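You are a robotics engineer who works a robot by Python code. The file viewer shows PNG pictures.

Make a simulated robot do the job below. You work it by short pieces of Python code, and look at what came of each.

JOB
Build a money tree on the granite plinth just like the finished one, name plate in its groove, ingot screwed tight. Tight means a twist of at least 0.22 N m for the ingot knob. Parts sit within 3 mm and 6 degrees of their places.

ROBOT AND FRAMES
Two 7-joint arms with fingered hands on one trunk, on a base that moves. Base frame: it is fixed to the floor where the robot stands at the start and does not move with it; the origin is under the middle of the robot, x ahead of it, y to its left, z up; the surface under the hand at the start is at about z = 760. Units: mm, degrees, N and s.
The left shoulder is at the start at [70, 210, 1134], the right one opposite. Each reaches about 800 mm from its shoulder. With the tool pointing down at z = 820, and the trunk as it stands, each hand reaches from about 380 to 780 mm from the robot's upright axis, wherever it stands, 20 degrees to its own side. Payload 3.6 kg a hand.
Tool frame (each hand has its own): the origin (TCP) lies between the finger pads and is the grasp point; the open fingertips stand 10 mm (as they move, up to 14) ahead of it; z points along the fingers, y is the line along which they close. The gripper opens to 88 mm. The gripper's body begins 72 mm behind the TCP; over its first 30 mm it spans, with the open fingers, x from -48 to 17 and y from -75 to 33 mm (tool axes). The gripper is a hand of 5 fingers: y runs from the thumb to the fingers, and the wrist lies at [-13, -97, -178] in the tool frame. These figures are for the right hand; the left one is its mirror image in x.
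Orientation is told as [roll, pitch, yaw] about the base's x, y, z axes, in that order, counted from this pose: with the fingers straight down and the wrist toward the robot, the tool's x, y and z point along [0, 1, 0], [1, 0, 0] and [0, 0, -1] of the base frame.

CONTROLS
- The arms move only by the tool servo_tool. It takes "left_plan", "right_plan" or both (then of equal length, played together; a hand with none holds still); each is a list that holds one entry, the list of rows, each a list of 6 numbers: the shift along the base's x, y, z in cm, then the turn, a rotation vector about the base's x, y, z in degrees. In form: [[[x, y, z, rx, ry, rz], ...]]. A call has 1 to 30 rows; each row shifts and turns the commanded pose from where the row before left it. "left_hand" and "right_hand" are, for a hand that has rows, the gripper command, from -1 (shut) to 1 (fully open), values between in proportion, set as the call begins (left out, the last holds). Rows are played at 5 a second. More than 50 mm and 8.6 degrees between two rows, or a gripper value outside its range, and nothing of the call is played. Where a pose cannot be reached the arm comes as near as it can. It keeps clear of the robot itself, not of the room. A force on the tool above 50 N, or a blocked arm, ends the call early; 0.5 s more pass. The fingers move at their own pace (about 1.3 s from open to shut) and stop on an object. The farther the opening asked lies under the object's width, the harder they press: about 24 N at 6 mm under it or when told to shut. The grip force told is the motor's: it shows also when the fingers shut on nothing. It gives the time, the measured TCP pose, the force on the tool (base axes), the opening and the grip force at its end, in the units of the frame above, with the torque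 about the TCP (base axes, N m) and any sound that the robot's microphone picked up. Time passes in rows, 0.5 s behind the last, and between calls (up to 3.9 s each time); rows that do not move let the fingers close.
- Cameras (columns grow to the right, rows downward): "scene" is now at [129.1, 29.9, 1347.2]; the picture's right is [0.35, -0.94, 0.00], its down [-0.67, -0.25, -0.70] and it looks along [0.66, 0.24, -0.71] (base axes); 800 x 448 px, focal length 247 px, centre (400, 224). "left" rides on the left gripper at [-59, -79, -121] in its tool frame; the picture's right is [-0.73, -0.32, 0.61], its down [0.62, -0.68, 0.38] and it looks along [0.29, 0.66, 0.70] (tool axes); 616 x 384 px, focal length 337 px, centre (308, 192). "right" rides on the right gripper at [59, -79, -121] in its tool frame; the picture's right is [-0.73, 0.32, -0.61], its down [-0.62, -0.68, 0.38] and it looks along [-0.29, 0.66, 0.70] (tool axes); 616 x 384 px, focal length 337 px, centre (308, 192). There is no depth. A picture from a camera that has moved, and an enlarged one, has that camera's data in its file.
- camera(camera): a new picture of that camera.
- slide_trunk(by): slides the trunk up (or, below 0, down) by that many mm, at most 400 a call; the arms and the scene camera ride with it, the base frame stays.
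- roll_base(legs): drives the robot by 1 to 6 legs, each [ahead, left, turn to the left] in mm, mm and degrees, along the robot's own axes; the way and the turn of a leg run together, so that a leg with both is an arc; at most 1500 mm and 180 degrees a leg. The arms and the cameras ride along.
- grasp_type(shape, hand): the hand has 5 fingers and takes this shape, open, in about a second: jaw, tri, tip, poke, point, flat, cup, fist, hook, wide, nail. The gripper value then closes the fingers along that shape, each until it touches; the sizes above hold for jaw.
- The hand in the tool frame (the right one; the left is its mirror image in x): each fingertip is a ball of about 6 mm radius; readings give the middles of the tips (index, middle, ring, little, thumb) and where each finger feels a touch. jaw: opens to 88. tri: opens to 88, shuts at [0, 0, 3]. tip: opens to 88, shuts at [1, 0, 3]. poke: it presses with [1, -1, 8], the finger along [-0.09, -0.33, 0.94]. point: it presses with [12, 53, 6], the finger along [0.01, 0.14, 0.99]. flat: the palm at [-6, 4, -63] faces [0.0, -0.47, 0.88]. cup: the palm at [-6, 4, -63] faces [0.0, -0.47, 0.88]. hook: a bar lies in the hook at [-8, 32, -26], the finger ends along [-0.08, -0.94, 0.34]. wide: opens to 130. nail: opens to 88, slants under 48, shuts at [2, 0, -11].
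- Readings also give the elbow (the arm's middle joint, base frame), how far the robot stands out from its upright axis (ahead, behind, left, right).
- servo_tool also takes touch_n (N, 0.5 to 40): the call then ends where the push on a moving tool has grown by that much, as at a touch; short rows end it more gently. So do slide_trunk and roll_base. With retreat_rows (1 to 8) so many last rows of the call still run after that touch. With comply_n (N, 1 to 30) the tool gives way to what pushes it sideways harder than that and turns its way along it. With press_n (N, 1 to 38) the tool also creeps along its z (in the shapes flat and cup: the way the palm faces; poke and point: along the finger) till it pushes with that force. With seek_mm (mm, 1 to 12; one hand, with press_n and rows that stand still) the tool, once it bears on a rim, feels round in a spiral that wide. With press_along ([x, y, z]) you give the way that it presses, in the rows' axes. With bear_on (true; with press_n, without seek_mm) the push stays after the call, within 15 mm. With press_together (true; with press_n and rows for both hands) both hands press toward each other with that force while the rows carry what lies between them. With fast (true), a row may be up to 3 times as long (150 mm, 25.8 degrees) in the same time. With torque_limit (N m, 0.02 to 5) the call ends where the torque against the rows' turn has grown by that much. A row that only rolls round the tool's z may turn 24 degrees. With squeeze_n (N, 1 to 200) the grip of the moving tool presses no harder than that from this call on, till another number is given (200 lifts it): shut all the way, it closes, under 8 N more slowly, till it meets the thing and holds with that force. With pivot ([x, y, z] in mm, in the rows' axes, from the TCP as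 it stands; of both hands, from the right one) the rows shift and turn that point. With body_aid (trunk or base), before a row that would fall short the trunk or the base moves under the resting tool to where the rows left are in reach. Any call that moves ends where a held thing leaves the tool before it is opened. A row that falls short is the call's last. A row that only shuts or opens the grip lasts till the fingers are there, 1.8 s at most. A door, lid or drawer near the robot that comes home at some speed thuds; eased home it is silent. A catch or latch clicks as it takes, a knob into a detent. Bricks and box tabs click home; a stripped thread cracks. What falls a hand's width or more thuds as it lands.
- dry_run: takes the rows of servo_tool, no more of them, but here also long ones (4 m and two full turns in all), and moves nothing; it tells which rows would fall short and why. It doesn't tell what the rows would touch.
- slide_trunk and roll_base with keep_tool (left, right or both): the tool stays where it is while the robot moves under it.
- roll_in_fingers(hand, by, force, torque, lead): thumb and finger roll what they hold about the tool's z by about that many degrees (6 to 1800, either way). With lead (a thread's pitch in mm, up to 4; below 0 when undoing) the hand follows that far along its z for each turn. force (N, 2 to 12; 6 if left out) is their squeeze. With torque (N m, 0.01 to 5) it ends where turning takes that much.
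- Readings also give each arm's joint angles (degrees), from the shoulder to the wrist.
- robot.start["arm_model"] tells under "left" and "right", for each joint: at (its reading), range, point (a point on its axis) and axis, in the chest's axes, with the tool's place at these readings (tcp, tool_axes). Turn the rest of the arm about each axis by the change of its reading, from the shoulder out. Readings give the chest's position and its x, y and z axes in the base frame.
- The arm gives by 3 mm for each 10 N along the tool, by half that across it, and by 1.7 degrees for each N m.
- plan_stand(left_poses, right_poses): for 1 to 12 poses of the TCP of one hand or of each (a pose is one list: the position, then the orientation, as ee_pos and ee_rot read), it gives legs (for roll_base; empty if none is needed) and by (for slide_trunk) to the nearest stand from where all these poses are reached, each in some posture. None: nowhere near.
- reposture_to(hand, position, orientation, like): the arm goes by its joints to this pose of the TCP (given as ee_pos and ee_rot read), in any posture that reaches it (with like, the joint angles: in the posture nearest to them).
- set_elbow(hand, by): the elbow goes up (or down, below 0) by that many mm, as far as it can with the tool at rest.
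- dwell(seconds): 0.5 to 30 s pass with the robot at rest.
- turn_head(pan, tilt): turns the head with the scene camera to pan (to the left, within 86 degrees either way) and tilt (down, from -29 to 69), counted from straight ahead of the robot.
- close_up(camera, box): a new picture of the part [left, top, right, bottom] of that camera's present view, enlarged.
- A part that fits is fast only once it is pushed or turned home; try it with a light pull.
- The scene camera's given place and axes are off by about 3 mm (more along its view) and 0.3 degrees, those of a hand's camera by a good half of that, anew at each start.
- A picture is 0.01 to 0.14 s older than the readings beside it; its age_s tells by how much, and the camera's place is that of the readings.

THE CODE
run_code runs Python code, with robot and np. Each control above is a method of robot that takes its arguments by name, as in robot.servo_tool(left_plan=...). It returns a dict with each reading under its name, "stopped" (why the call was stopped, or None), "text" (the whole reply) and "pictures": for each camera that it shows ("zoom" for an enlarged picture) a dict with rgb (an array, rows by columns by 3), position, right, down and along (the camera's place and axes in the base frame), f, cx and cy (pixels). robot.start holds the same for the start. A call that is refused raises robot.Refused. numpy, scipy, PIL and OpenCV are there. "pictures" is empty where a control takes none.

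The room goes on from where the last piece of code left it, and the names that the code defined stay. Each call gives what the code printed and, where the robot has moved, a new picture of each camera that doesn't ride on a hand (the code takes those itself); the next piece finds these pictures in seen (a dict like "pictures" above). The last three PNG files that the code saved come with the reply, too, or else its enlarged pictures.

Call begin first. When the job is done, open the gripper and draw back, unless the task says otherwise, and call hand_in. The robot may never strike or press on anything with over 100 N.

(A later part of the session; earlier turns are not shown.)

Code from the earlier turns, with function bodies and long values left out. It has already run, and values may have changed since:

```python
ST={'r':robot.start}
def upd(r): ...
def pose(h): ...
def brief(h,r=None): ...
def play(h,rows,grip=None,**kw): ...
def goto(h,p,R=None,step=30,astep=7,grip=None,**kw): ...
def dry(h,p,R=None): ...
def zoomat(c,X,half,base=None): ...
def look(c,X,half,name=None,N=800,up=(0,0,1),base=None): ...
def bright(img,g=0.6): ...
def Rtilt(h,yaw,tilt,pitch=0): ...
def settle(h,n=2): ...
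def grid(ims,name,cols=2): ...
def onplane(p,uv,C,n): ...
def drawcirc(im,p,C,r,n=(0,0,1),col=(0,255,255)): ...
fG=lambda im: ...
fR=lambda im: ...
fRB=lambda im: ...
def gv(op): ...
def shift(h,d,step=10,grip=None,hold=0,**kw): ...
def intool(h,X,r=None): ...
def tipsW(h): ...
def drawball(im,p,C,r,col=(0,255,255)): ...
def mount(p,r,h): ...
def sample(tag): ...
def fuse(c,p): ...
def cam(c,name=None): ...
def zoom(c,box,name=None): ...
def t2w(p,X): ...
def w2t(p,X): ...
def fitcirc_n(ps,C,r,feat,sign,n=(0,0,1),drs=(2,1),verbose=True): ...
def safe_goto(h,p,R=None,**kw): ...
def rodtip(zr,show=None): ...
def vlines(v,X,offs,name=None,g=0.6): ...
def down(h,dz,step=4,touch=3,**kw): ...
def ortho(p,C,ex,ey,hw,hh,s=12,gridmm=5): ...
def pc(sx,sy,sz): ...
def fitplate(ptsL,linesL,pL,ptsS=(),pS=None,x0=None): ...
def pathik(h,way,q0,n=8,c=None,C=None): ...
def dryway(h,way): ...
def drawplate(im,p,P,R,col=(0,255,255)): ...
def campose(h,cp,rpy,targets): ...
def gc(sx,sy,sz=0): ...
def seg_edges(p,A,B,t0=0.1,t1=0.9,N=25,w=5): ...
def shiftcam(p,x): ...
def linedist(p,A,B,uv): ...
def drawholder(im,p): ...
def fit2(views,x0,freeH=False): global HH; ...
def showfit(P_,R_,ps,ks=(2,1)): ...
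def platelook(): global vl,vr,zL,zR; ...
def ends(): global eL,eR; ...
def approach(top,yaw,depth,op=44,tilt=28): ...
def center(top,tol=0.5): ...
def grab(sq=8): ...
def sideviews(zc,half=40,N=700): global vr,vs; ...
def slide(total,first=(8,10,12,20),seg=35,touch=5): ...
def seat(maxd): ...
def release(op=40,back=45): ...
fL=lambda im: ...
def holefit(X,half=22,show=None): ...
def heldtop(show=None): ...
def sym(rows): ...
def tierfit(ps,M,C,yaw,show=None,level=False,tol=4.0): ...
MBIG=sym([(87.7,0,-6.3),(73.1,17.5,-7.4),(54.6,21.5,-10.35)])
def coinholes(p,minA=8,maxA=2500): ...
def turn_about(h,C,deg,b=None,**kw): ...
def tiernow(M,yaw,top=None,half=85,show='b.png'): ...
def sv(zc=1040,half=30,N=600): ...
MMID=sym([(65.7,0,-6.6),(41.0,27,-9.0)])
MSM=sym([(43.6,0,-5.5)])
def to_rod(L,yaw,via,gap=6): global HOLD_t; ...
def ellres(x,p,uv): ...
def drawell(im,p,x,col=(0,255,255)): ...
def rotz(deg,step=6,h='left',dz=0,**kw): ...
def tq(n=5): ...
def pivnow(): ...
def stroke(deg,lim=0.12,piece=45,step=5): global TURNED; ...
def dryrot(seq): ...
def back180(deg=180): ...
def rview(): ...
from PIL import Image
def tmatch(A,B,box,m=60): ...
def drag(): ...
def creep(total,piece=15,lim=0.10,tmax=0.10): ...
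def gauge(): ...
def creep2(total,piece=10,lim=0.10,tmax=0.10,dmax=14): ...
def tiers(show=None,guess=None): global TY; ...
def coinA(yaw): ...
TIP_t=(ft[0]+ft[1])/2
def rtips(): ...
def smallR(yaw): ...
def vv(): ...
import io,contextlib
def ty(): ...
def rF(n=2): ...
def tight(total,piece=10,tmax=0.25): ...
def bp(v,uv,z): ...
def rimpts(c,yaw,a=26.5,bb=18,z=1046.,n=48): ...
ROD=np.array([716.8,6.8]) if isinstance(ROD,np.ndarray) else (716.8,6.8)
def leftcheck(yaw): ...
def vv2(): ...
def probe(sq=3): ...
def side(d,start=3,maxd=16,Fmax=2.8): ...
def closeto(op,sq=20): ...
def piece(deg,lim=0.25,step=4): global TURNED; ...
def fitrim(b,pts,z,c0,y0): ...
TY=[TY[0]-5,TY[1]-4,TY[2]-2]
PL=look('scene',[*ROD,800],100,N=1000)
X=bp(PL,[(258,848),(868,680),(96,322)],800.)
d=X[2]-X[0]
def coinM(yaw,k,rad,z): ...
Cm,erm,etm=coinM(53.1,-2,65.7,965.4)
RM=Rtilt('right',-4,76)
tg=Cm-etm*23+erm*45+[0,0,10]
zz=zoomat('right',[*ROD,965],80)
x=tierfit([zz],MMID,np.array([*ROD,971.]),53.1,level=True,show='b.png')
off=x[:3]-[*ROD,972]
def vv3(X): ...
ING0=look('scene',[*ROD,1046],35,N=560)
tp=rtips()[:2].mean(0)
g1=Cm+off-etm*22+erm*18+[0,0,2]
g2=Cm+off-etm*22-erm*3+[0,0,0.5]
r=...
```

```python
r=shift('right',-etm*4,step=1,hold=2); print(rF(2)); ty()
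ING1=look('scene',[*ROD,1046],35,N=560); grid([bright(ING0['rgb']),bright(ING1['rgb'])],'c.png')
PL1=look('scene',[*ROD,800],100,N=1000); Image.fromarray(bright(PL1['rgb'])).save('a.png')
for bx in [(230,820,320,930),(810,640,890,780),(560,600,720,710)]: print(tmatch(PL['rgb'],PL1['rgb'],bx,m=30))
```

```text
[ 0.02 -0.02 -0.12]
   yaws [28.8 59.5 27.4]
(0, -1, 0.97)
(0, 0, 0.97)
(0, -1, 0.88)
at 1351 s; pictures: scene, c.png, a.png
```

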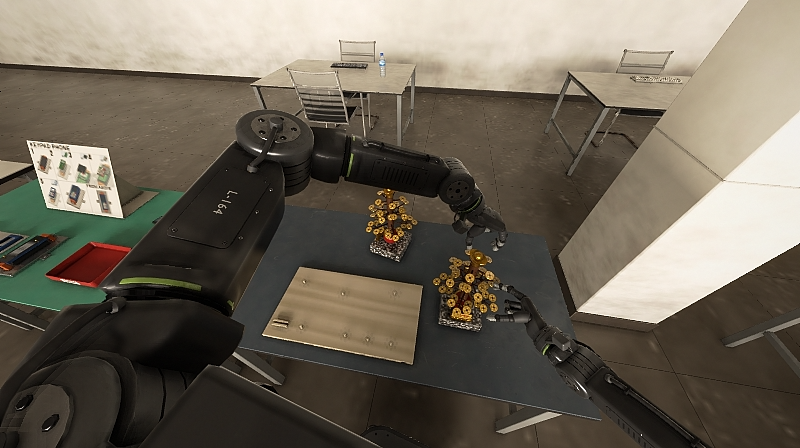

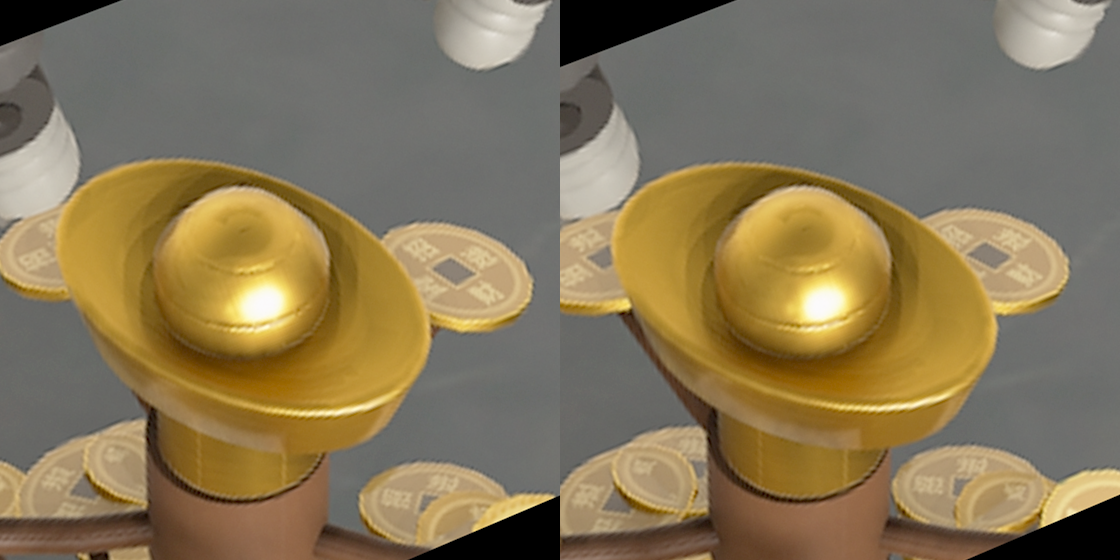

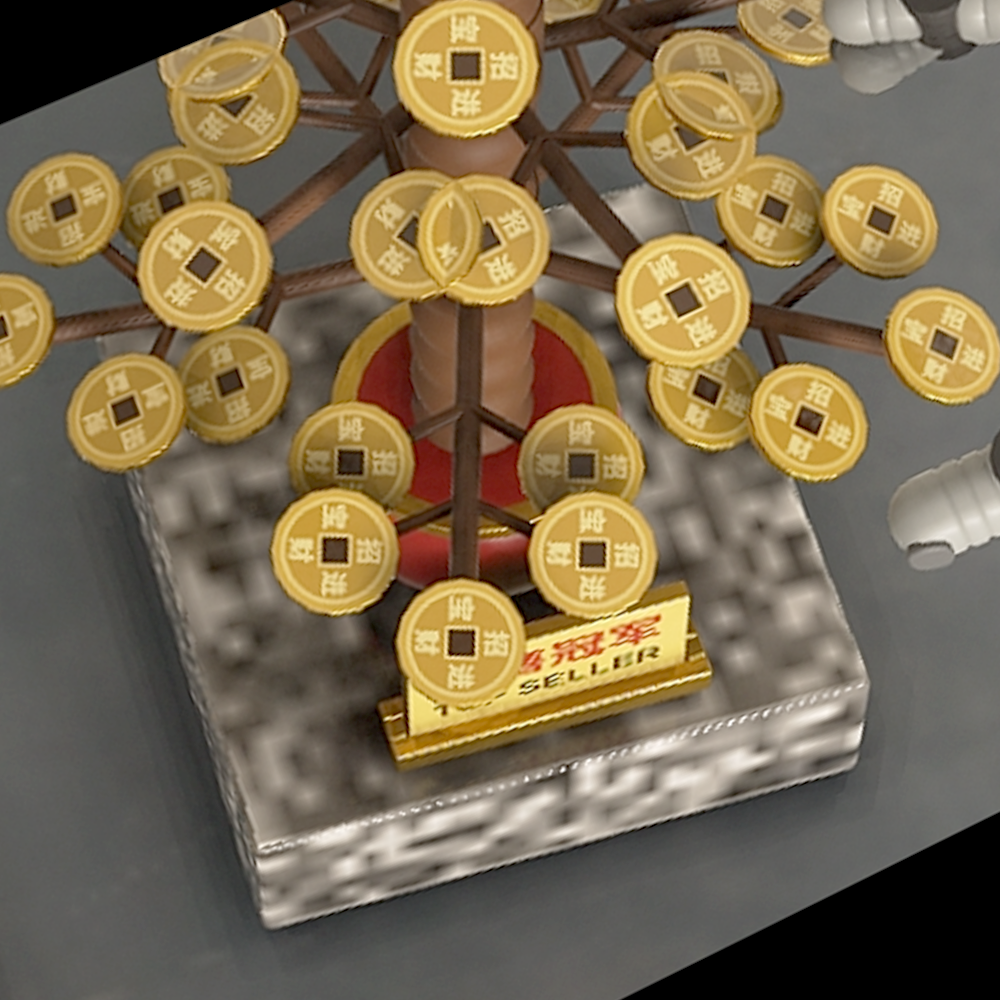

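```python
a=look('scene',[718,4.8,860],110,N=700); Image.fromarray(bright(a['rgb'])).save('a.png')
zz=zoomat('scene',[*ROD,965],110)
x=tierfit([zz],MMID[:5],np.array([717.3,12,972.]),59.5,level=True)
zl=zoomat('left',[*ROD,965],100); 
x=tierfit([zl],MMID[:5],np.array([715,7.5,972.]),59.5,level=True,show='b.png')
x=tierfit([zl],MSM,np.array([715,7.5,1017.]),29,level=True)
x=tierfit([zl],MBIG,np.array([715,7.5,911.]),27.4,level=True)
m=look('scene',[891,314,900],170,N=1000); Image.fromarray(bright(m['rgb'])).save('c.png')
```

```text
tier [717.03  11.46 970.56] tilt rx,ry [0. 0.] yaw mod 72: 59.4 n 4 mad 0.04

tier [714.03   7.11 972.05] tilt rx,ry [-0.  0.] yaw mod 72: 59.7 n 1 mad 0.01

tier [ 714.57    7.62 1016.2 ] tilt rx,ry [-0. -0.] yaw mod 72: 28.7 n 4 mad 0.02

tier [715.02   6.42 910.9 ] tilt rx,ry [-0.  0.] yaw mod 72: 27.4 n 9 mad 0.07
at 1351 s; pictures: a.png, b.png, c.png
```

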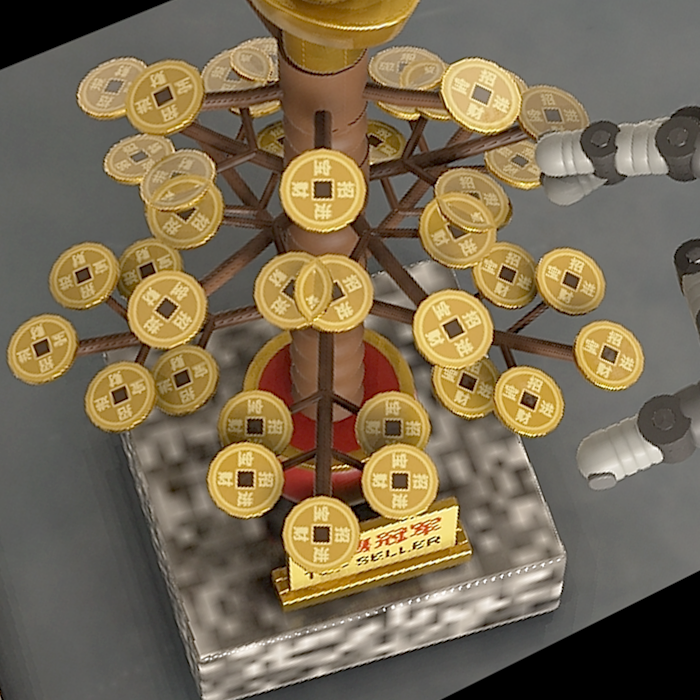

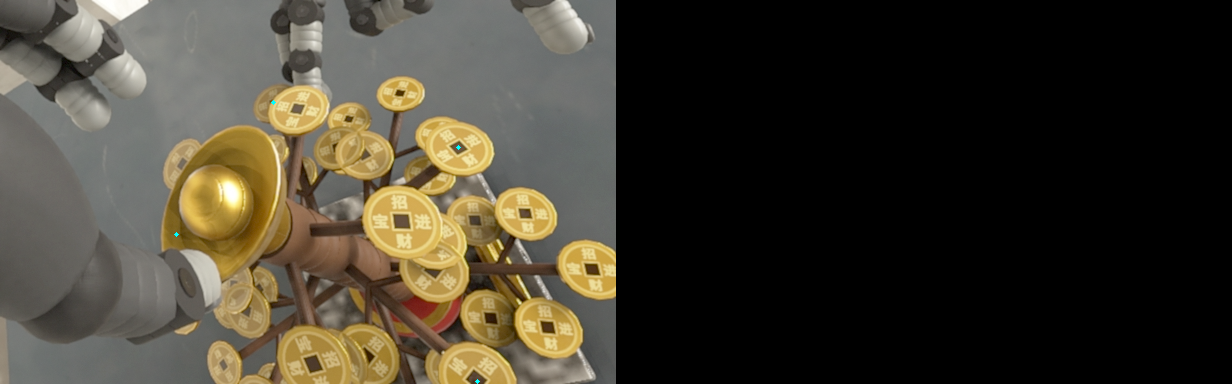

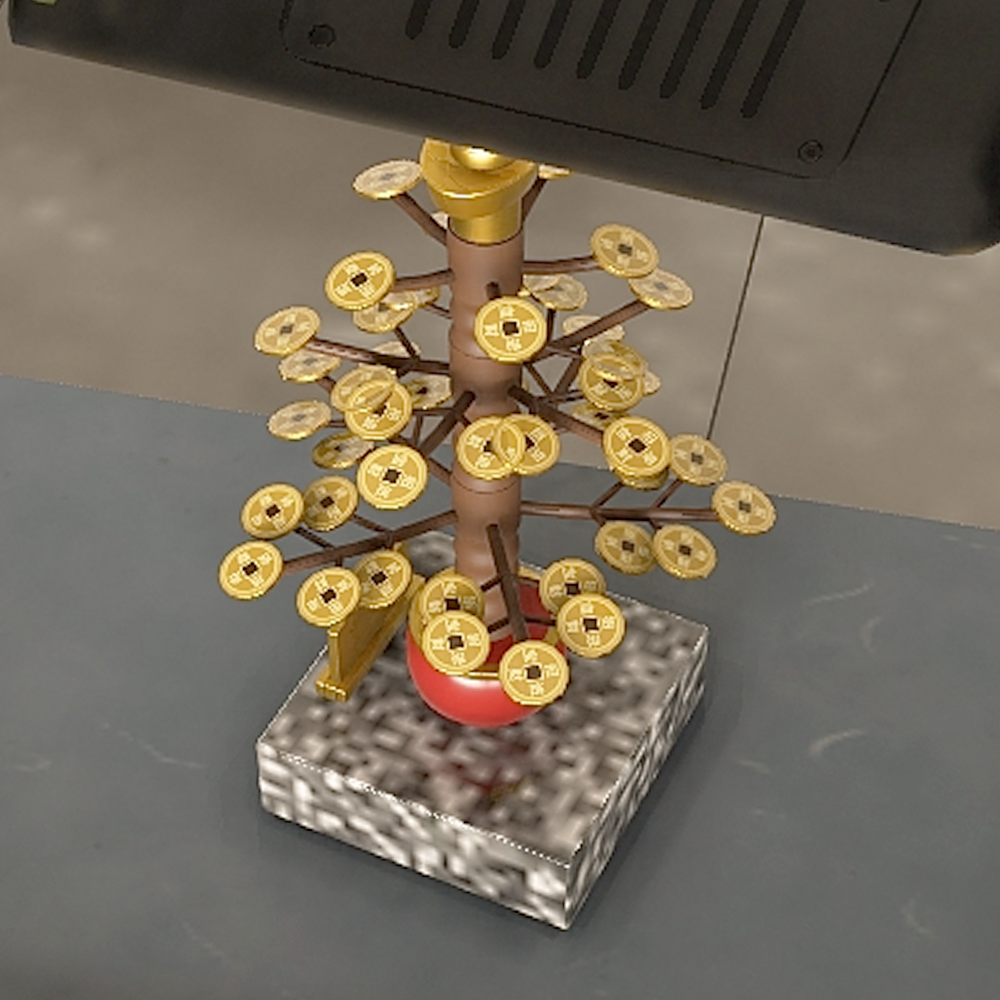

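```python
def ty():
    global TY
    zz=zoomat('scene',[*ROD,965],110); out=[]
    with contextlib.redirect_stdout(io.StringIO()):
        for M,z,y in zip((MSM,MMID[:5],MBIG),(1016,970.6,910.6),TY):
            out.append(tierfit([zz],M,np.array([717.3,11.8,z]),y,level=True))
    TY=[o[5] for o in out]; print('   yaws',np.round(TY,1),'off',np.round(np.array(TY)-[27.4,63.4,27.4],1),'axis',np.round(out[0][:2],1)); return TY
_,erm,etm=coinM(64,-2,65.7,965.4)
r=shift('right',etm*1.5,step=0.7,hold=2)
F=np.zeros(3)
for i in range(24):
    if -(F@etm)<1.9: r=shift('right',etm*1.0,step=0.5,hold=1)
    F=rF(3); print(i,F,'Ft %.1f'%(F@etm)); ty()
    if np.linalg.norm(F)>3.2 or TY[1]>66.3: break
r=shift('right',-etm*9,step=1.5,hold=1); print(rF(2)); ty()
vv3(Cm)
```

```text
0 [-0.06 -0.04  0.23] Ft -0.1
   yaws [28.7 59.5 27.4] off [ 1.3 -3.9  0. ] axis [716.9  12.4]
1 [-0.69 -0.1  -0.15] Ft -0.7
   yaws [29.2 59.9 27.7] off [ 1.8 -3.5  0.3] axis [717.   12.6]
2 [-2.07 -1.75 -0.46] Ft -2.3
   yaws [29.5 60.9 28.3] off [ 2.1 -2.5  0.9] axis [716.9  12.3]
3 [-1.32 -1.22 -1.11] Ft -1.5
   yaws [29.9 61.5 28.7] off [ 2.5 -1.9  1.3] axis [716.9  12.4]
4 [-0.91 -0.92 -0.76] Ft -1.1
   yaws [30.1 62.  29. ] off [ 2.7 -1.4  1.6] axis [716.9  12.3]
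5 [-1.14 -0.46 -0.33] Ft -1.2
   yaws [30.3 62.3 29.4] off [ 2.9 -1.1  2. ] axis [716.9  12.3]
6 [-0.73 -0.84 -1.16] Ft -0.9
   yaws [30.7 62.9 29.9] off [ 3.3 -0.5  2.5] axis [717.   12.4]
7 [-1.85 -1.79 -0.02] Ft -2.1
   yaws [31.2 63.4 30.6] off [3.8 0.  3.2] axis [717.1  12.3]
8 [-1.77 -0.79  0.94] Ft -1.9
   yaws [31.4 63.6 30.8] off [4.  0.2 3.4] axis [717.   12.3]
9 [-1.84 -0.45 -0.26] Ft -1.9
   yaws [31.6 63.9 31.2] off [4.2 0.5 3.8] axis [717.   12.3]
10 [-1.64 -1.61 -0.53] Ft -1.9
   yaws [31.8 64.3 31.7] off [4.4 0.9 4.3] axis [717.1  12.3]
11 [-2.22 -1.42 -0.94] Ft -2.4
   yaws [32.3 65.7 32.3] off [4.9 2.3 4.9] axis [717.1  12.3]
12 [-1.94 -1.43 -0.95] Ft -2.2
   yaws [32.5 65.9 32.6] off [5.1 2.5 5.2] axis [717.1  12.2]
13 [-1.51 -1.04 -1.54] Ft -1.7
   yaws [32.6 66.3 32.9] off [5.2 2.9 5.5] axis [717.1  12.2]
14 [-1.47 -1.7  -1.25] Ft -1.7
   yaws [33.  66.9 33.4] off [5.6 3.5 6. ] axis [717.   12.3]
[0.08 0.18 0.03]
   yaws [33.  66.8 33.5] off [5.6 3.4 6.1] axis [716.9  12.3]
at 1385 s; pictures: scene, a.png
```

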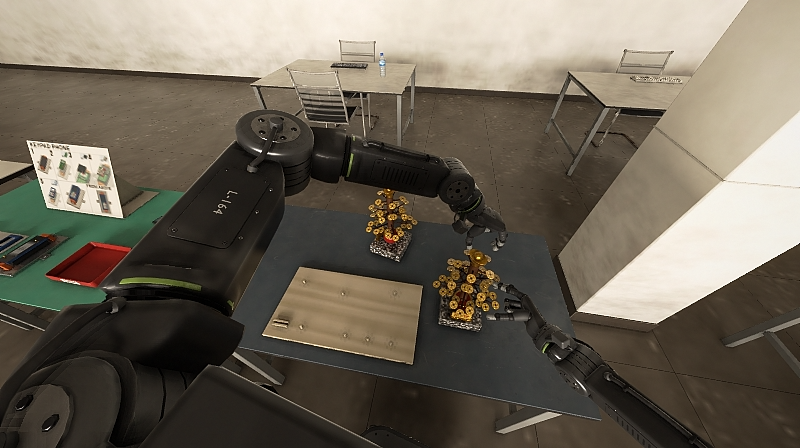

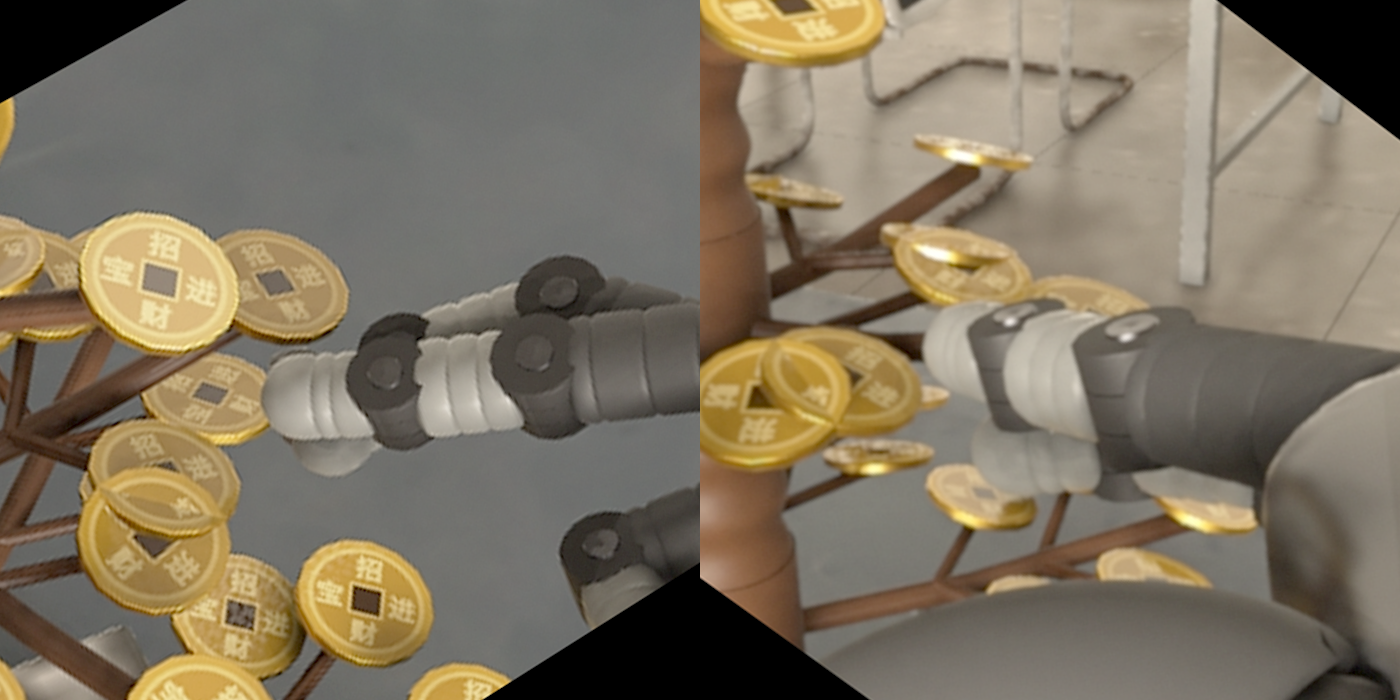

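```python
r=shift('right',np.array([0.05,-1,0])*55+[0,0,5],step=5,touch_n=2); assert not r['stopped']
r=goto('right',[700,-150,1012],Rtilt('right',16,74),step=10,astep=4,touch_n=3); settle('right'); brief('right')
PL1=look('scene',[*ROD,800],100,N=1000)
for bx in [(230,820,320,930),(810,640,890,780),(560,600,720,710)]: print(tmatch(PL['rgb'],PL1['rgb'],bx,m=30))
r=rotz(22,step=6,touch_n=3); settle('left'); brief('left')
xl,b=leftcheck(-45)
```

```text
right pos [698.1, -150.0, 1011.9] rot [73.5, 0.0, 15.9] F [-0.2, 0.5, -0.3] T [0.0, 0.0, -0.03] open 80.2 grip 0.0 q [59.6, 54.1, -95.0, 72.3, 5.4, 46.2, 135.7] stop None
(0, -1, 0.98)
(0, 0, 0.98)
(-1, 0, 0.84)
left pos [713.4, 6.9, 1085.7] rot [0.3, 0.4, -45.5] F [0.3, -1.1, 0.5] T [-0.02, -0.01, -0.04] open 46.1 grip 0.1 q [109.2, 17.0, -125.8, 95.8, 78.1, -28.3, 44.9] stop None

tier [ 713.69    7.12 1016.35] tilt rx,ry [-0. -0.] yaw mod 72: 33.0 n 4 mad 0.01
rod rel TCP base [  0.29   0.22 -69.35] tool [ 0.    0.53 69.35]
at 1394 s; pictures: scene, c.png
```

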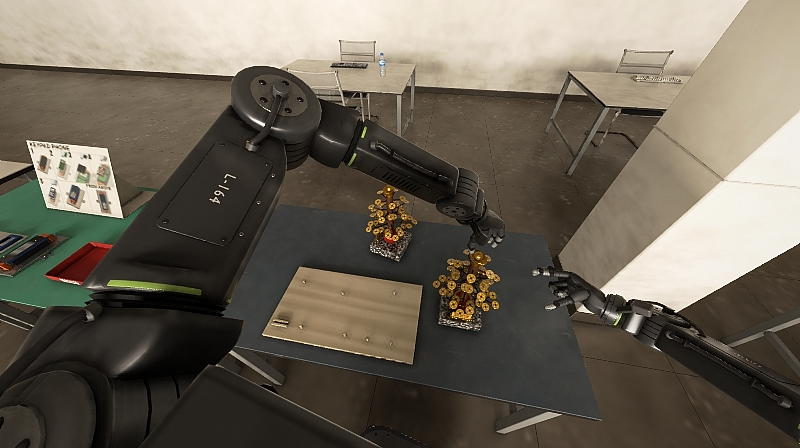

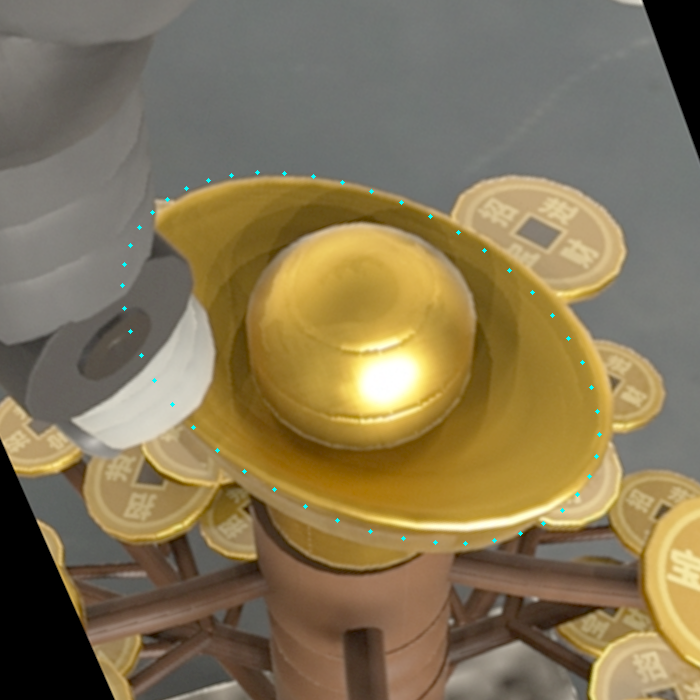

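```python
xr=fitrim(b,[(180,202),(230,181),(300,177),(380,190),(460,220),(540,275),(595,345),(612,410),(595,475),(540,518),(460,533),(370,522),(280,487),(215,440)],xl[2]+29.3,xl[:2],-38)
YI0=xr[2]
p,R=pose('left'); dy=xr[2]-1-ST['r']['left_ee_rot'][2]
r=rotz(dy,step=4); p,R=pose('left')
r=shift('left',[0.3,0.2,-(69.35-26)],step=4,touch_n=3); assert not r['stopped']; settle('left'); brief('left')
T0,F0=tq(4); print('free',T0,F0)
F=closeto(27)
if np.linalg.norm(F[:2])>1: shift('left',np.clip(F*0.4,-1,1)*[1,1,0])
F=closeto(22)
vv2()
```

```text
rim [713.93   6.03 -39.95] 0.5496962876805789
left pos [715.0, 6.8, 1043.2] rot [0.5, 0.1, -40.8] F [0.5, -1.0, 0.2] T [0.02, -0.01, -0.02] open 46.1 grip 0.2 q [103.4, 15.5, -126.6, 94.8, 63.0, -29.7, 60.2] stop None
free [-0.01 -0.01  0.  ] [-0.17 -0.03 -0.07]
ask 27 open 27.5 gf 4.1 tips [[-7.7, 20.1, 3.2], [6.5, 18.6, 3.4], [-0.7, -22.2, 2.5]] 
      touch [[-6.9, 14.9, 1.9], [5.8, 14.8, 3.0], [-0.5, -16.6, 2.6]] Ftool [-0.1  0.2  0.1] Ttool [-0.02  0.02  0.01] Fr [-0.02, 0.15, -0.11]
ask 22 open 25.1 gf 11.8 tips [[-6.8, 19.3, 3.8], [7.0, 17.8, 3.6], [0.4, -20.6, 3.8]] 
      touch [[-6.8, 15.0, 2.9], [6.4, 14.6, 2.8], [0.3, -17.5, 2.0]] Ftool [ 1.3 -0.4  0.1] Ttool [-0.06  0.01 -0.03] Fr [-0.11, -0.2, -0.17]
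at 1407 s; pictures: scene, c.png
```

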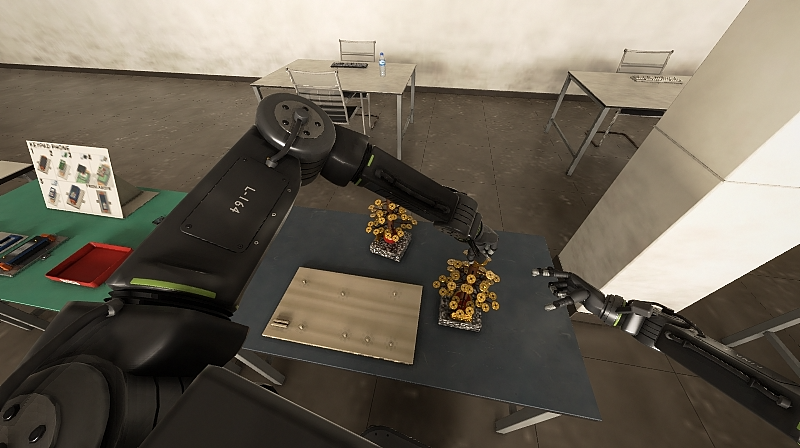

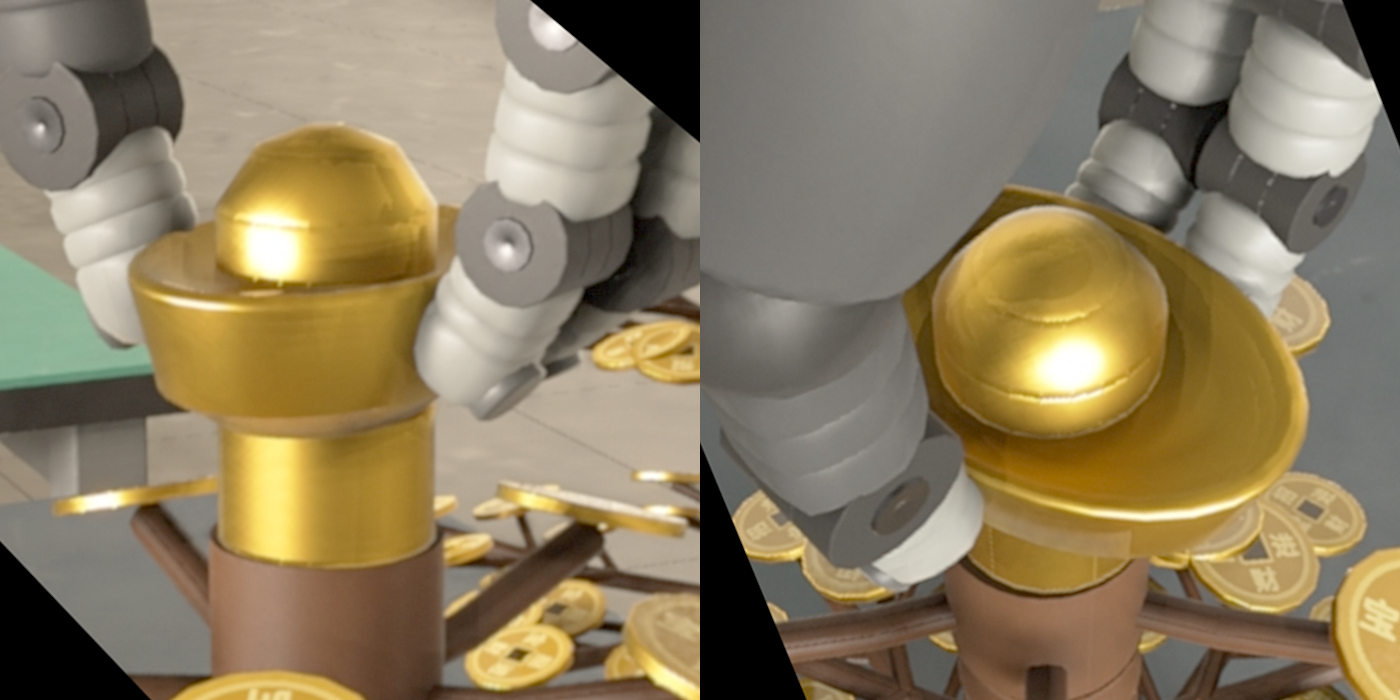

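```python
r=play('left',[[0.]*6]*3,grip=gv(17.5),squeeze_n=23); print(r['left_opening'],r['left_finger_force'],r['left_wrist_torque'],r['left_wrist_force'])
Tz=max(0,r['left_wrist_torque'][2]); IMS=[]
for i in range(7):
    r=rotz(-7,step=3.5,pivot=pivnow(),torque_limit=float(max(0.08,0.52-Tz)))
    Tz=r['left_wrist_torque'][2]; F=np.array(r['left_wrist_force'])
    print('yaw',r['left_ee_rot'][2],'T',r['left_wrist_torque'],'F',F,'open',r['left_opening'],'gf',r['left_finger_force'],[l for l in r['text'].split('\n') if any(w in l.lower() for w in ('sound','crack','click','heard','thud'))])
    IMS.append(look('left',[*ROD,1040],35,N=400))
    if r['stopped'] or Tz>=0.46 or r['left_opening']<20 or np.linalg.norm(F[:2])>4.5: break
r=upd(robot.dwell(seconds=0.5)); print(r['left_wrist_torque'],r['left_mean force'])
r=play('left',[[0.]*6]*5,grip=gv(52)); brief('left')
TY=[TY[0]-3,TY[1]-3,TY[2]-1.5]; ty()
grid([bright(v['rgb']) for v in IMS[-4:]],'a.png')
r=shift('left',[0,0,43],step=6,touch_n=3); assert not r['stopped']; settle('left')
xl,b=leftcheck(-52)
```

```text
21.9 17.7 [0.03, -0.03, 0.0] [0.6, 1.3, -0.5]
yaw -47.3 T [0.0, -0.03, 0.09] F [ 2.3  1.5 -0.8] open 22.7 gf 20.7 []
yaw -54.5 T [0.03, 0.02, 0.25] F [ 0.9  2.2 -1.1] open 21.5 gf 17.2 []
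yaw -61.1 T [0.0, 0.0, 0.39] F [ 2.5  2.7 -0.2] open 21.8 gf 18.9 []
STOPPED: stopped in row 2 (left hand): the torque grew by the amount asked; the commanded pose is now the measured one
yaw -66.8 T [0.02, -0.02, 0.55] F [ 1.1 -0.4  0.1] open 22.3 gf 18.1 []
[0.02, -0.05, 0.49] [0.78, -0.7, 0.3]
left pos [715.2, 6.4, 1042.1] rot [0.4, 0.2, -67.7] F [-0.1, -0.1, -0.3] T [-0.02, 0.02, 0.02] open 52.3 grip 0.0 q [94.2, 20.5, -115.0, 85.7, 101.1, -30.3, -8.2] stop None
   yaws [29.4 63.1 31.7] off [ 2.  -0.3  4.3] axis [717.4  12. ]

tier [ 713.47    6.86 1015.63] tilt rx,ry [-0. -0.] yaw mod 72: 29.3 n 4 mad 0.05
rod rel TCP base [  0.07  -0.24 -67.77] tool [-0.5   0.48 67.77]
at 1418 s; pictures: scene, a.png, c.png
```

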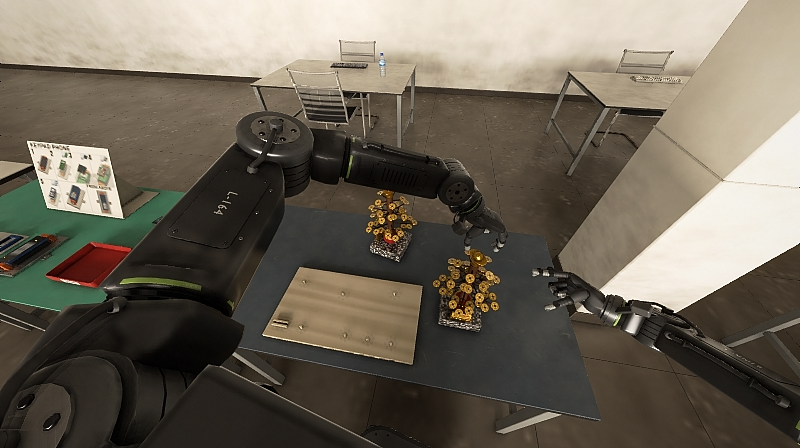

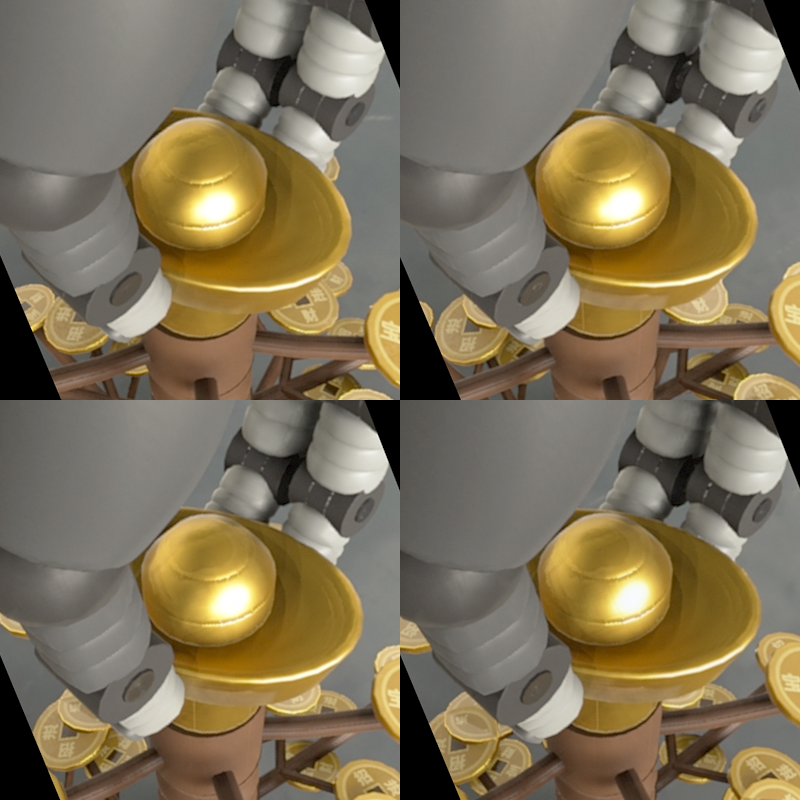

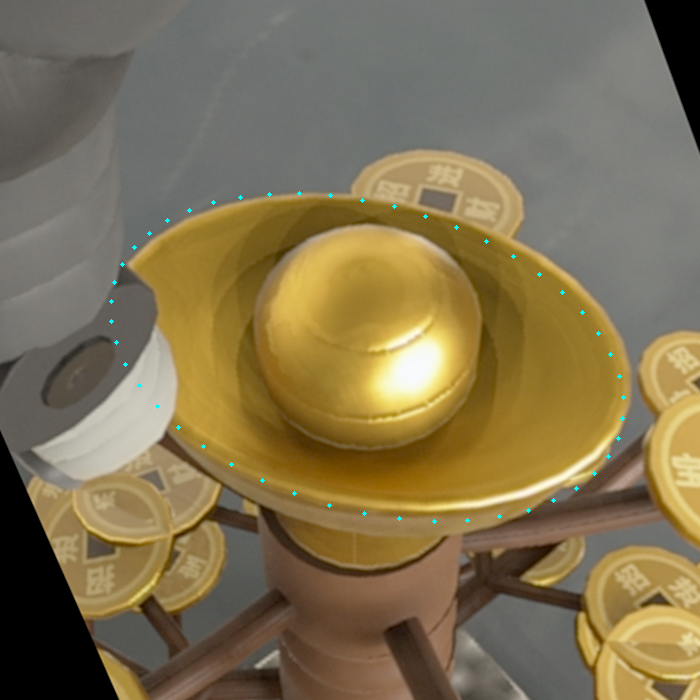

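```python
xr=fitrim(b,[(150,245),(200,212),(260,197),(330,195),(430,208),(520,241),(590,292),(625,350),(627,410),(590,462),(520,498),(430,510),(330,500),(240,466)],xl[2]+29.3,xl[:2],-48)
ING2=look('scene',[*ROD,1046],35,N=560)
PL2=look('scene',[*ROD,800],100,N=1000)
d=[tmatch(PL['rgb'],PL2['rgb'],bx,m=30) for bx in [(230,820,320,930),(810,640,890,780)]]; print(d)
X=bp(PL2,[(258+d[0][0],848+d[0][1]),(868+d[1][0],680+d[1][1])],800.); dd=X[0]-X[1]; PYAW=np.degrees(np.arctan2(dd[1],dd[0]))-90; print('plinth yaw',PYAW,X)
Cb,erb,etb=coinM(31.7,-2,87.7,904.7); print(Cb,erb,etb)
RB=Rtilt('right',-22,74)
tg=Cb+etb*26+erb*50+[0,0,12]
print(dry('right',tg-RB@TIP_t,RB)['text'][:400]); print(dry('right',Cb+etb*10-RB@TIP_t,RB)['text'][:400])
grid([bright(ING0['rgb']),bright(ING2['rgb'])],'c.png')
```

```text
rim [713.73   6.01 -44.79] 0.49343175072867673
[(-1, -3, 0.98), (0, 0, 0.98)]
plinth yaw 9.13358732825462 [[647.69  62.8  800.  ]
 [667.29 -59.14 800.  ]]
[683.52 -74.34 904.7 ] [-0.38 -0.93  0.  ] [ 0.93 -0.38  0.  ]
every row is in reach
right fingertips at the last pose, as now bent (base frame): [[687.0, -109.0, 914.0], [689.0, -124.0, 915.0], [637.0, -137.0, 964.0], [636.0, -146.0, 970.0], [596.0, -116.0, 916.0]]
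every row is in reach
right fingertips at the last pose, as now bent (base frame): [[691.0, -56.0, 902.0], [693.0, -71.0, 903.0], [641.0, -84.0, 952.0], [640.0, -93.0, 958.0], [600.0, -63.0, 904.0]]
at 1418 s; pictures: scene, c.png
```

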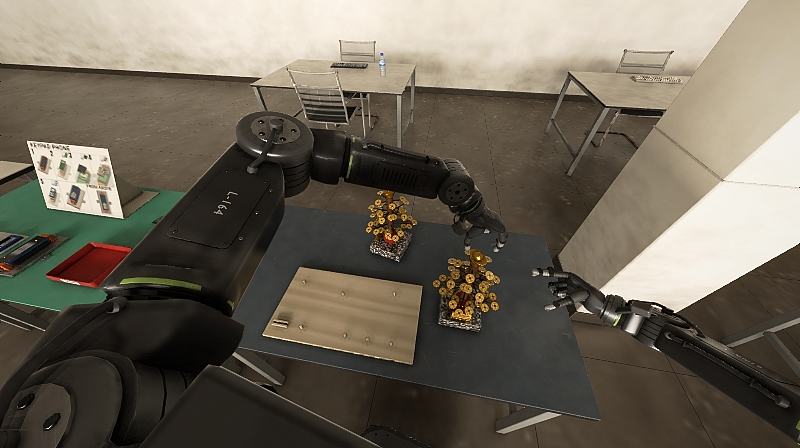

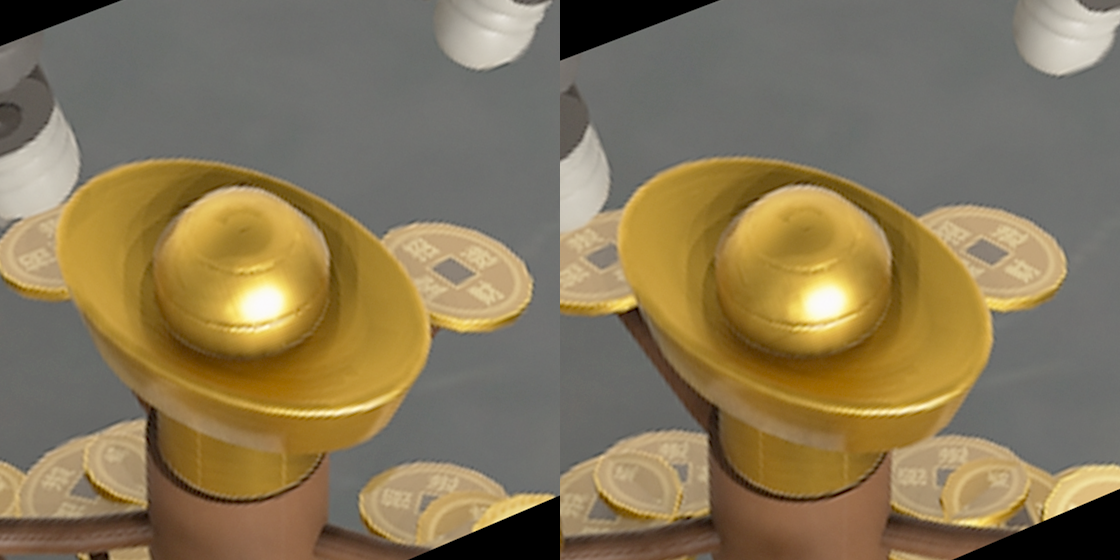

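```python
RBIG=RB.copy(); RB=np.array([[0.,1,0],[1,0,0],[0,0,-1]])
import types,dis
used=set()
def names(co):
    s={i.argval for i in dis.get_instructions(co) if i.opname=='LOAD_GLOBAL'}
    for c in co.co_consts:
        if isinstance(c,types.CodeType): s|=names(c)
    return s
todo=['pose','goto','shift','settle','look','zoomat','cam','tierfit','rtips','ty','dry','Rtilt','grid','bright']; seen_=set()
while todo:
    n=todo.pop()
    if n in seen_ or n not in globals(): continue
    seen_.add(n); f=globals()[n]
    if isinstance(f,types.FunctionType) and f.__globals__ is globals(): todo+=list(names(f.__code__))
    else: used.add(n)
print(used); print(np.allclose(RBIG,Rtilt('right',-22,74)), rtips())
print(dry('right',tg-RBIG@TIP_t,RBIG)['text'][:400]); print(dry('right',Cb+etb*10-RBIG@TIP_t,RBIG)['text'][:400])
```

```text
{'MMID', 'io', 'robot', 'Rot', 'MROT', 'least_squares', 'ST', 'ndi', 'Image', 'RB', 'MBIG', 'np', 'CAL', 'cv2', 'TY', 'ROD', 'contextlib', 'MPOS', 'MSM'}
True [[ 740.1  -133.9  1018.43]
 [ 743.09 -137.47 1004.78]
 [ 707.88 -201.12 1005.66]
 [ 708.94 -208.86  999.61]
 [ 653.81 -162.06 1012.78]]
every row is in reach
right fingertips at the last pose, as now bent (base frame): [[686.0, -127.0, 924.0], [686.0, -132.0, 909.0], [619.0, -160.0, 910.0], [615.0, -167.0, 903.0], [600.0, -96.0, 917.0]]
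every row is in reach
right fingertips at the last pose, as now bent (base frame): [[690.0, -75.0, 912.0], [690.0, -80.0, 897.0], [623.0, -108.0, 898.0], [619.0, -115.0, 891.0], [604.0, -44.0, 905.0]]
at 1418 s; pictures: scene
```

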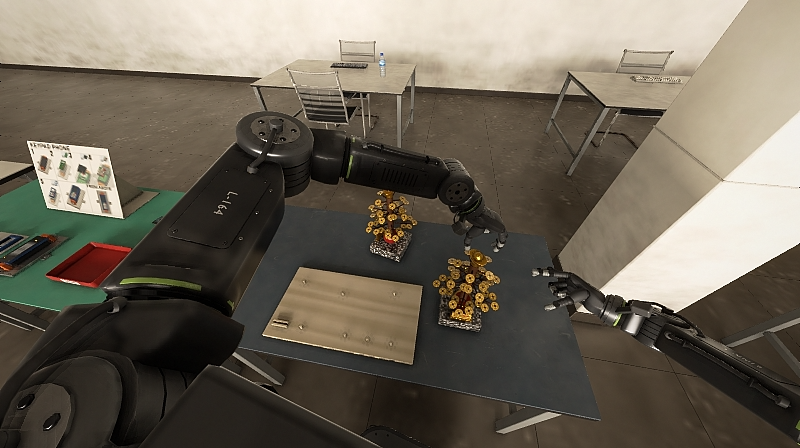

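```python
r=shift('left',[0,0,30],step=8,touch_n=3)
r=goto('right',tg-RBIG@TIP_t,RBIG,step=8,astep=4,touch_n=2); assert not r['stopped']; settle('right'); brief('right')
zz=zoomat('right',[*ROD,905],100); x=tierfit([zz],MBIG,np.array([715,6,909.]),31.7,level=True,show='b.png'); off=x[:3]-[*ROD,911]; print(off)
vv3(Cb); print(rtips())
```

```text
right pos [642.0, -116.2, 918.8] rot [73.8, 0.3, -22.0] F [-0.4, -0.3, 0.5] T [0.0, -0.01, -0.03] open 80.2 grip 0.1 q [-3.8, 40.6, -33.6, 95.3, 38.3, 7.3, 74.5] stop None

tier [715.26   6.58 911.1 ] tilt rx,ry [0. 0.] yaw mod 72: 31.9 n 8 mad 0.04
[-1.54 -0.22  0.1 ]
[[ 684.49 -127.76  923.93]
 [ 684.62 -132.32  910.25]
 [ 617.74 -160.92  911.13]
 [ 613.8  -167.64  905.04]
 [ 599.09  -96.94  918.74]]
at 1425 s; pictures: scene, b.png, a.png
```

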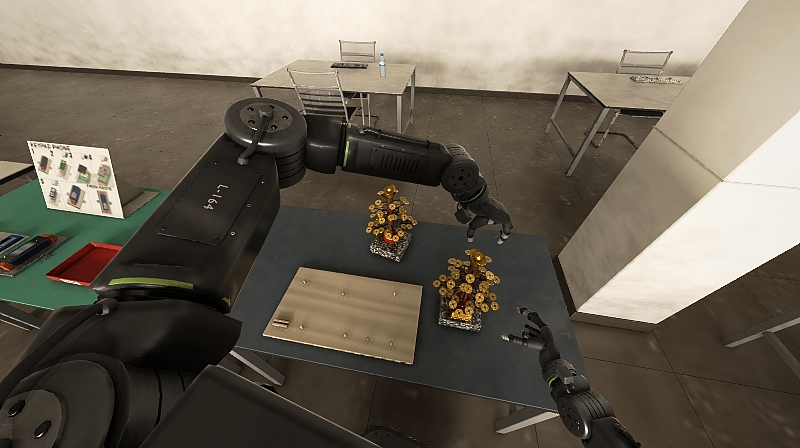

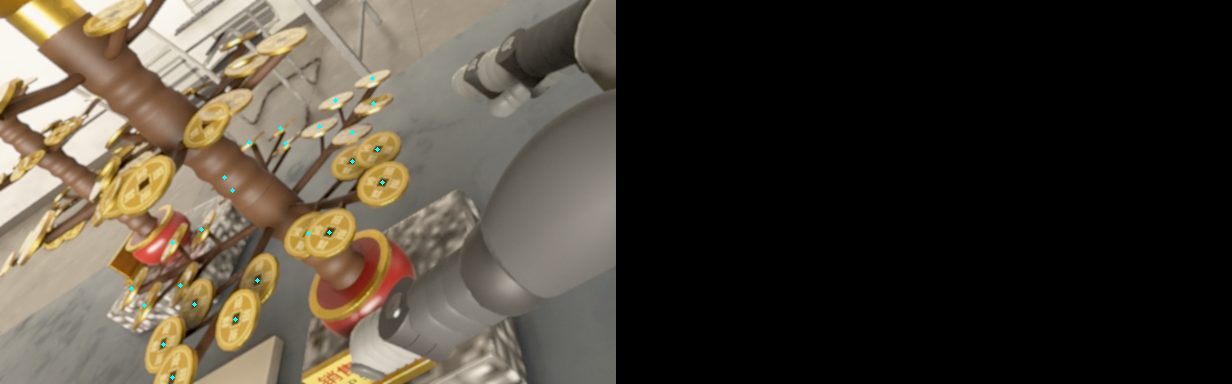

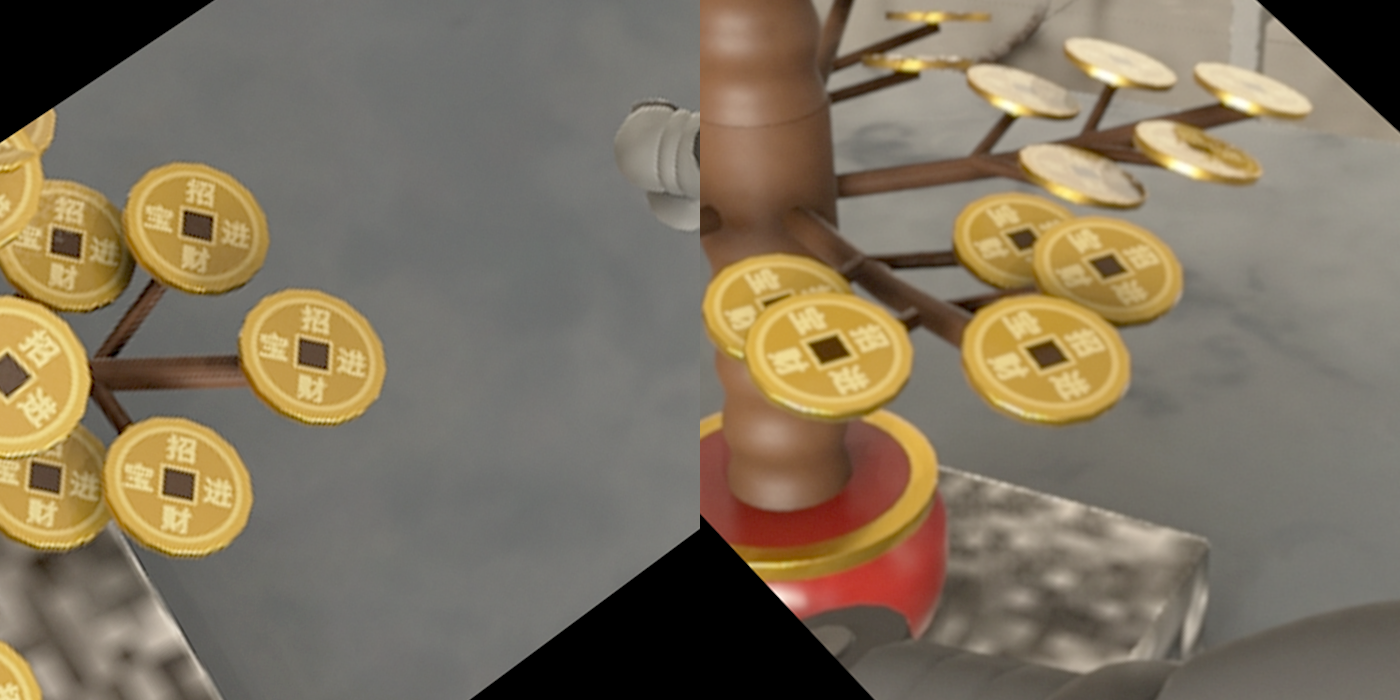

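```python
tp=rtips()[0]
g1=Cb+off+etb*23+erb*20+[0,0,2]; g2=Cb+off+etb*21+erb*1.5+[0,0,0.5]
r=shift('right',g1-tp,step=5,touch_n=2); assert not r['stopped']
r=shift('right',g2-g1,step=3,touch_n=2); assert not r['stopped']; settle('right')
F=np.zeros(3); n=0
for i in range(20):
    if (F@etb)<1.4: r=shift('right',-etb*1.2,step=0.6,hold=1); n+=1.2
    F=rF(3); print(i,F,'Ft %.1f'%(F@etb)); ty()
    if np.linalg.norm(F)>3 or TY[2]<28.6 or TY[1]<61.2 or n>17: break
vv3(Cb)
r=shift('right',etb*6,step=1.5,hold=1); print(rF(2)); ty()
```

```text
0 [ 0.18 -0.1   0.16] Ft 0.2
   yaws [29.5 63.2 31.7] off [ 2.1 -0.2  4.3] axis [717.1  12.2]
1 [-0.16  0.06  0.15] Ft -0.2
   yaws [29.5 63.2 31.7] off [ 2.1 -0.2  4.3] axis [717.1  12.2]
2 [-0.02 -0.14 -0.01] Ft 0.0
   yaws [29.5 63.2 31.7] off [ 2.1 -0.2  4.3] axis [717.1  12.2]
3 [-0.06  0.16  0.05] Ft -0.1
   yaws [29.5 63.2 31.7] off [ 2.1 -0.2  4.3] axis [717.1  12.2]
4 [-0.07 -0.22 -0.05] Ft 0.0
   yaws [29.5 63.2 31.7] off [ 2.1 -0.2  4.3] axis [717.1  12.2]
5 [-0.08  0.05  0.  ] Ft -0.1
   yaws [29.5 63.1 30.5] off [ 2.1 -0.3  3.1] axis [717.1  12.2]
6 [0.17 0.03 0.03] Ft 0.1
   yaws [29.4 63.1 29.8] off [ 2.  -0.3  2.4] axis [717.1  12.2]
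7 [ 0.33 -0.11  0.07] Ft 0.3
   yaws [29.4 63.  29.7] off [ 2.  -0.4  2.3] axis [717.   12.2]
8 [ 0.15 -0.02  0.1 ] Ft 0.1
   yaws [29.4 63.  29.7] off [ 2.  -0.4  2.3] axis [717.1  12.2]
9 [-0.03 -0.28 -0.02] Ft 0.1
   yaws [29.4 62.9 29.1] off [ 2.  -0.5  1.7] axis [717.   12.2]
10 [0.08 0.02 0.05] Ft 0.1
   yaws [29.4 62.9 29. ] off [ 2.  -0.5  1.6] axis [717.   12.2]
11 [ 0.26 -0.27  0.21] Ft 0.3
   yaws [29.3 62.8 28.6] off [ 1.9 -0.6  1.2] axis [717.1  12.2]
12 [ 0.3  -0.54  0.42] Ft 0.5
   yaws [29.4 62.6 28.3] off [ 2.  -0.8  0.9] axis [717.1  12.2]
[-0.14 -0.1  -0.12]
   yaws [29.3 62.6 28.4] off [ 1.9 -0.8  1. ] axis [717.   12.2]
at 1461 s; pictures: scene, a.png
```

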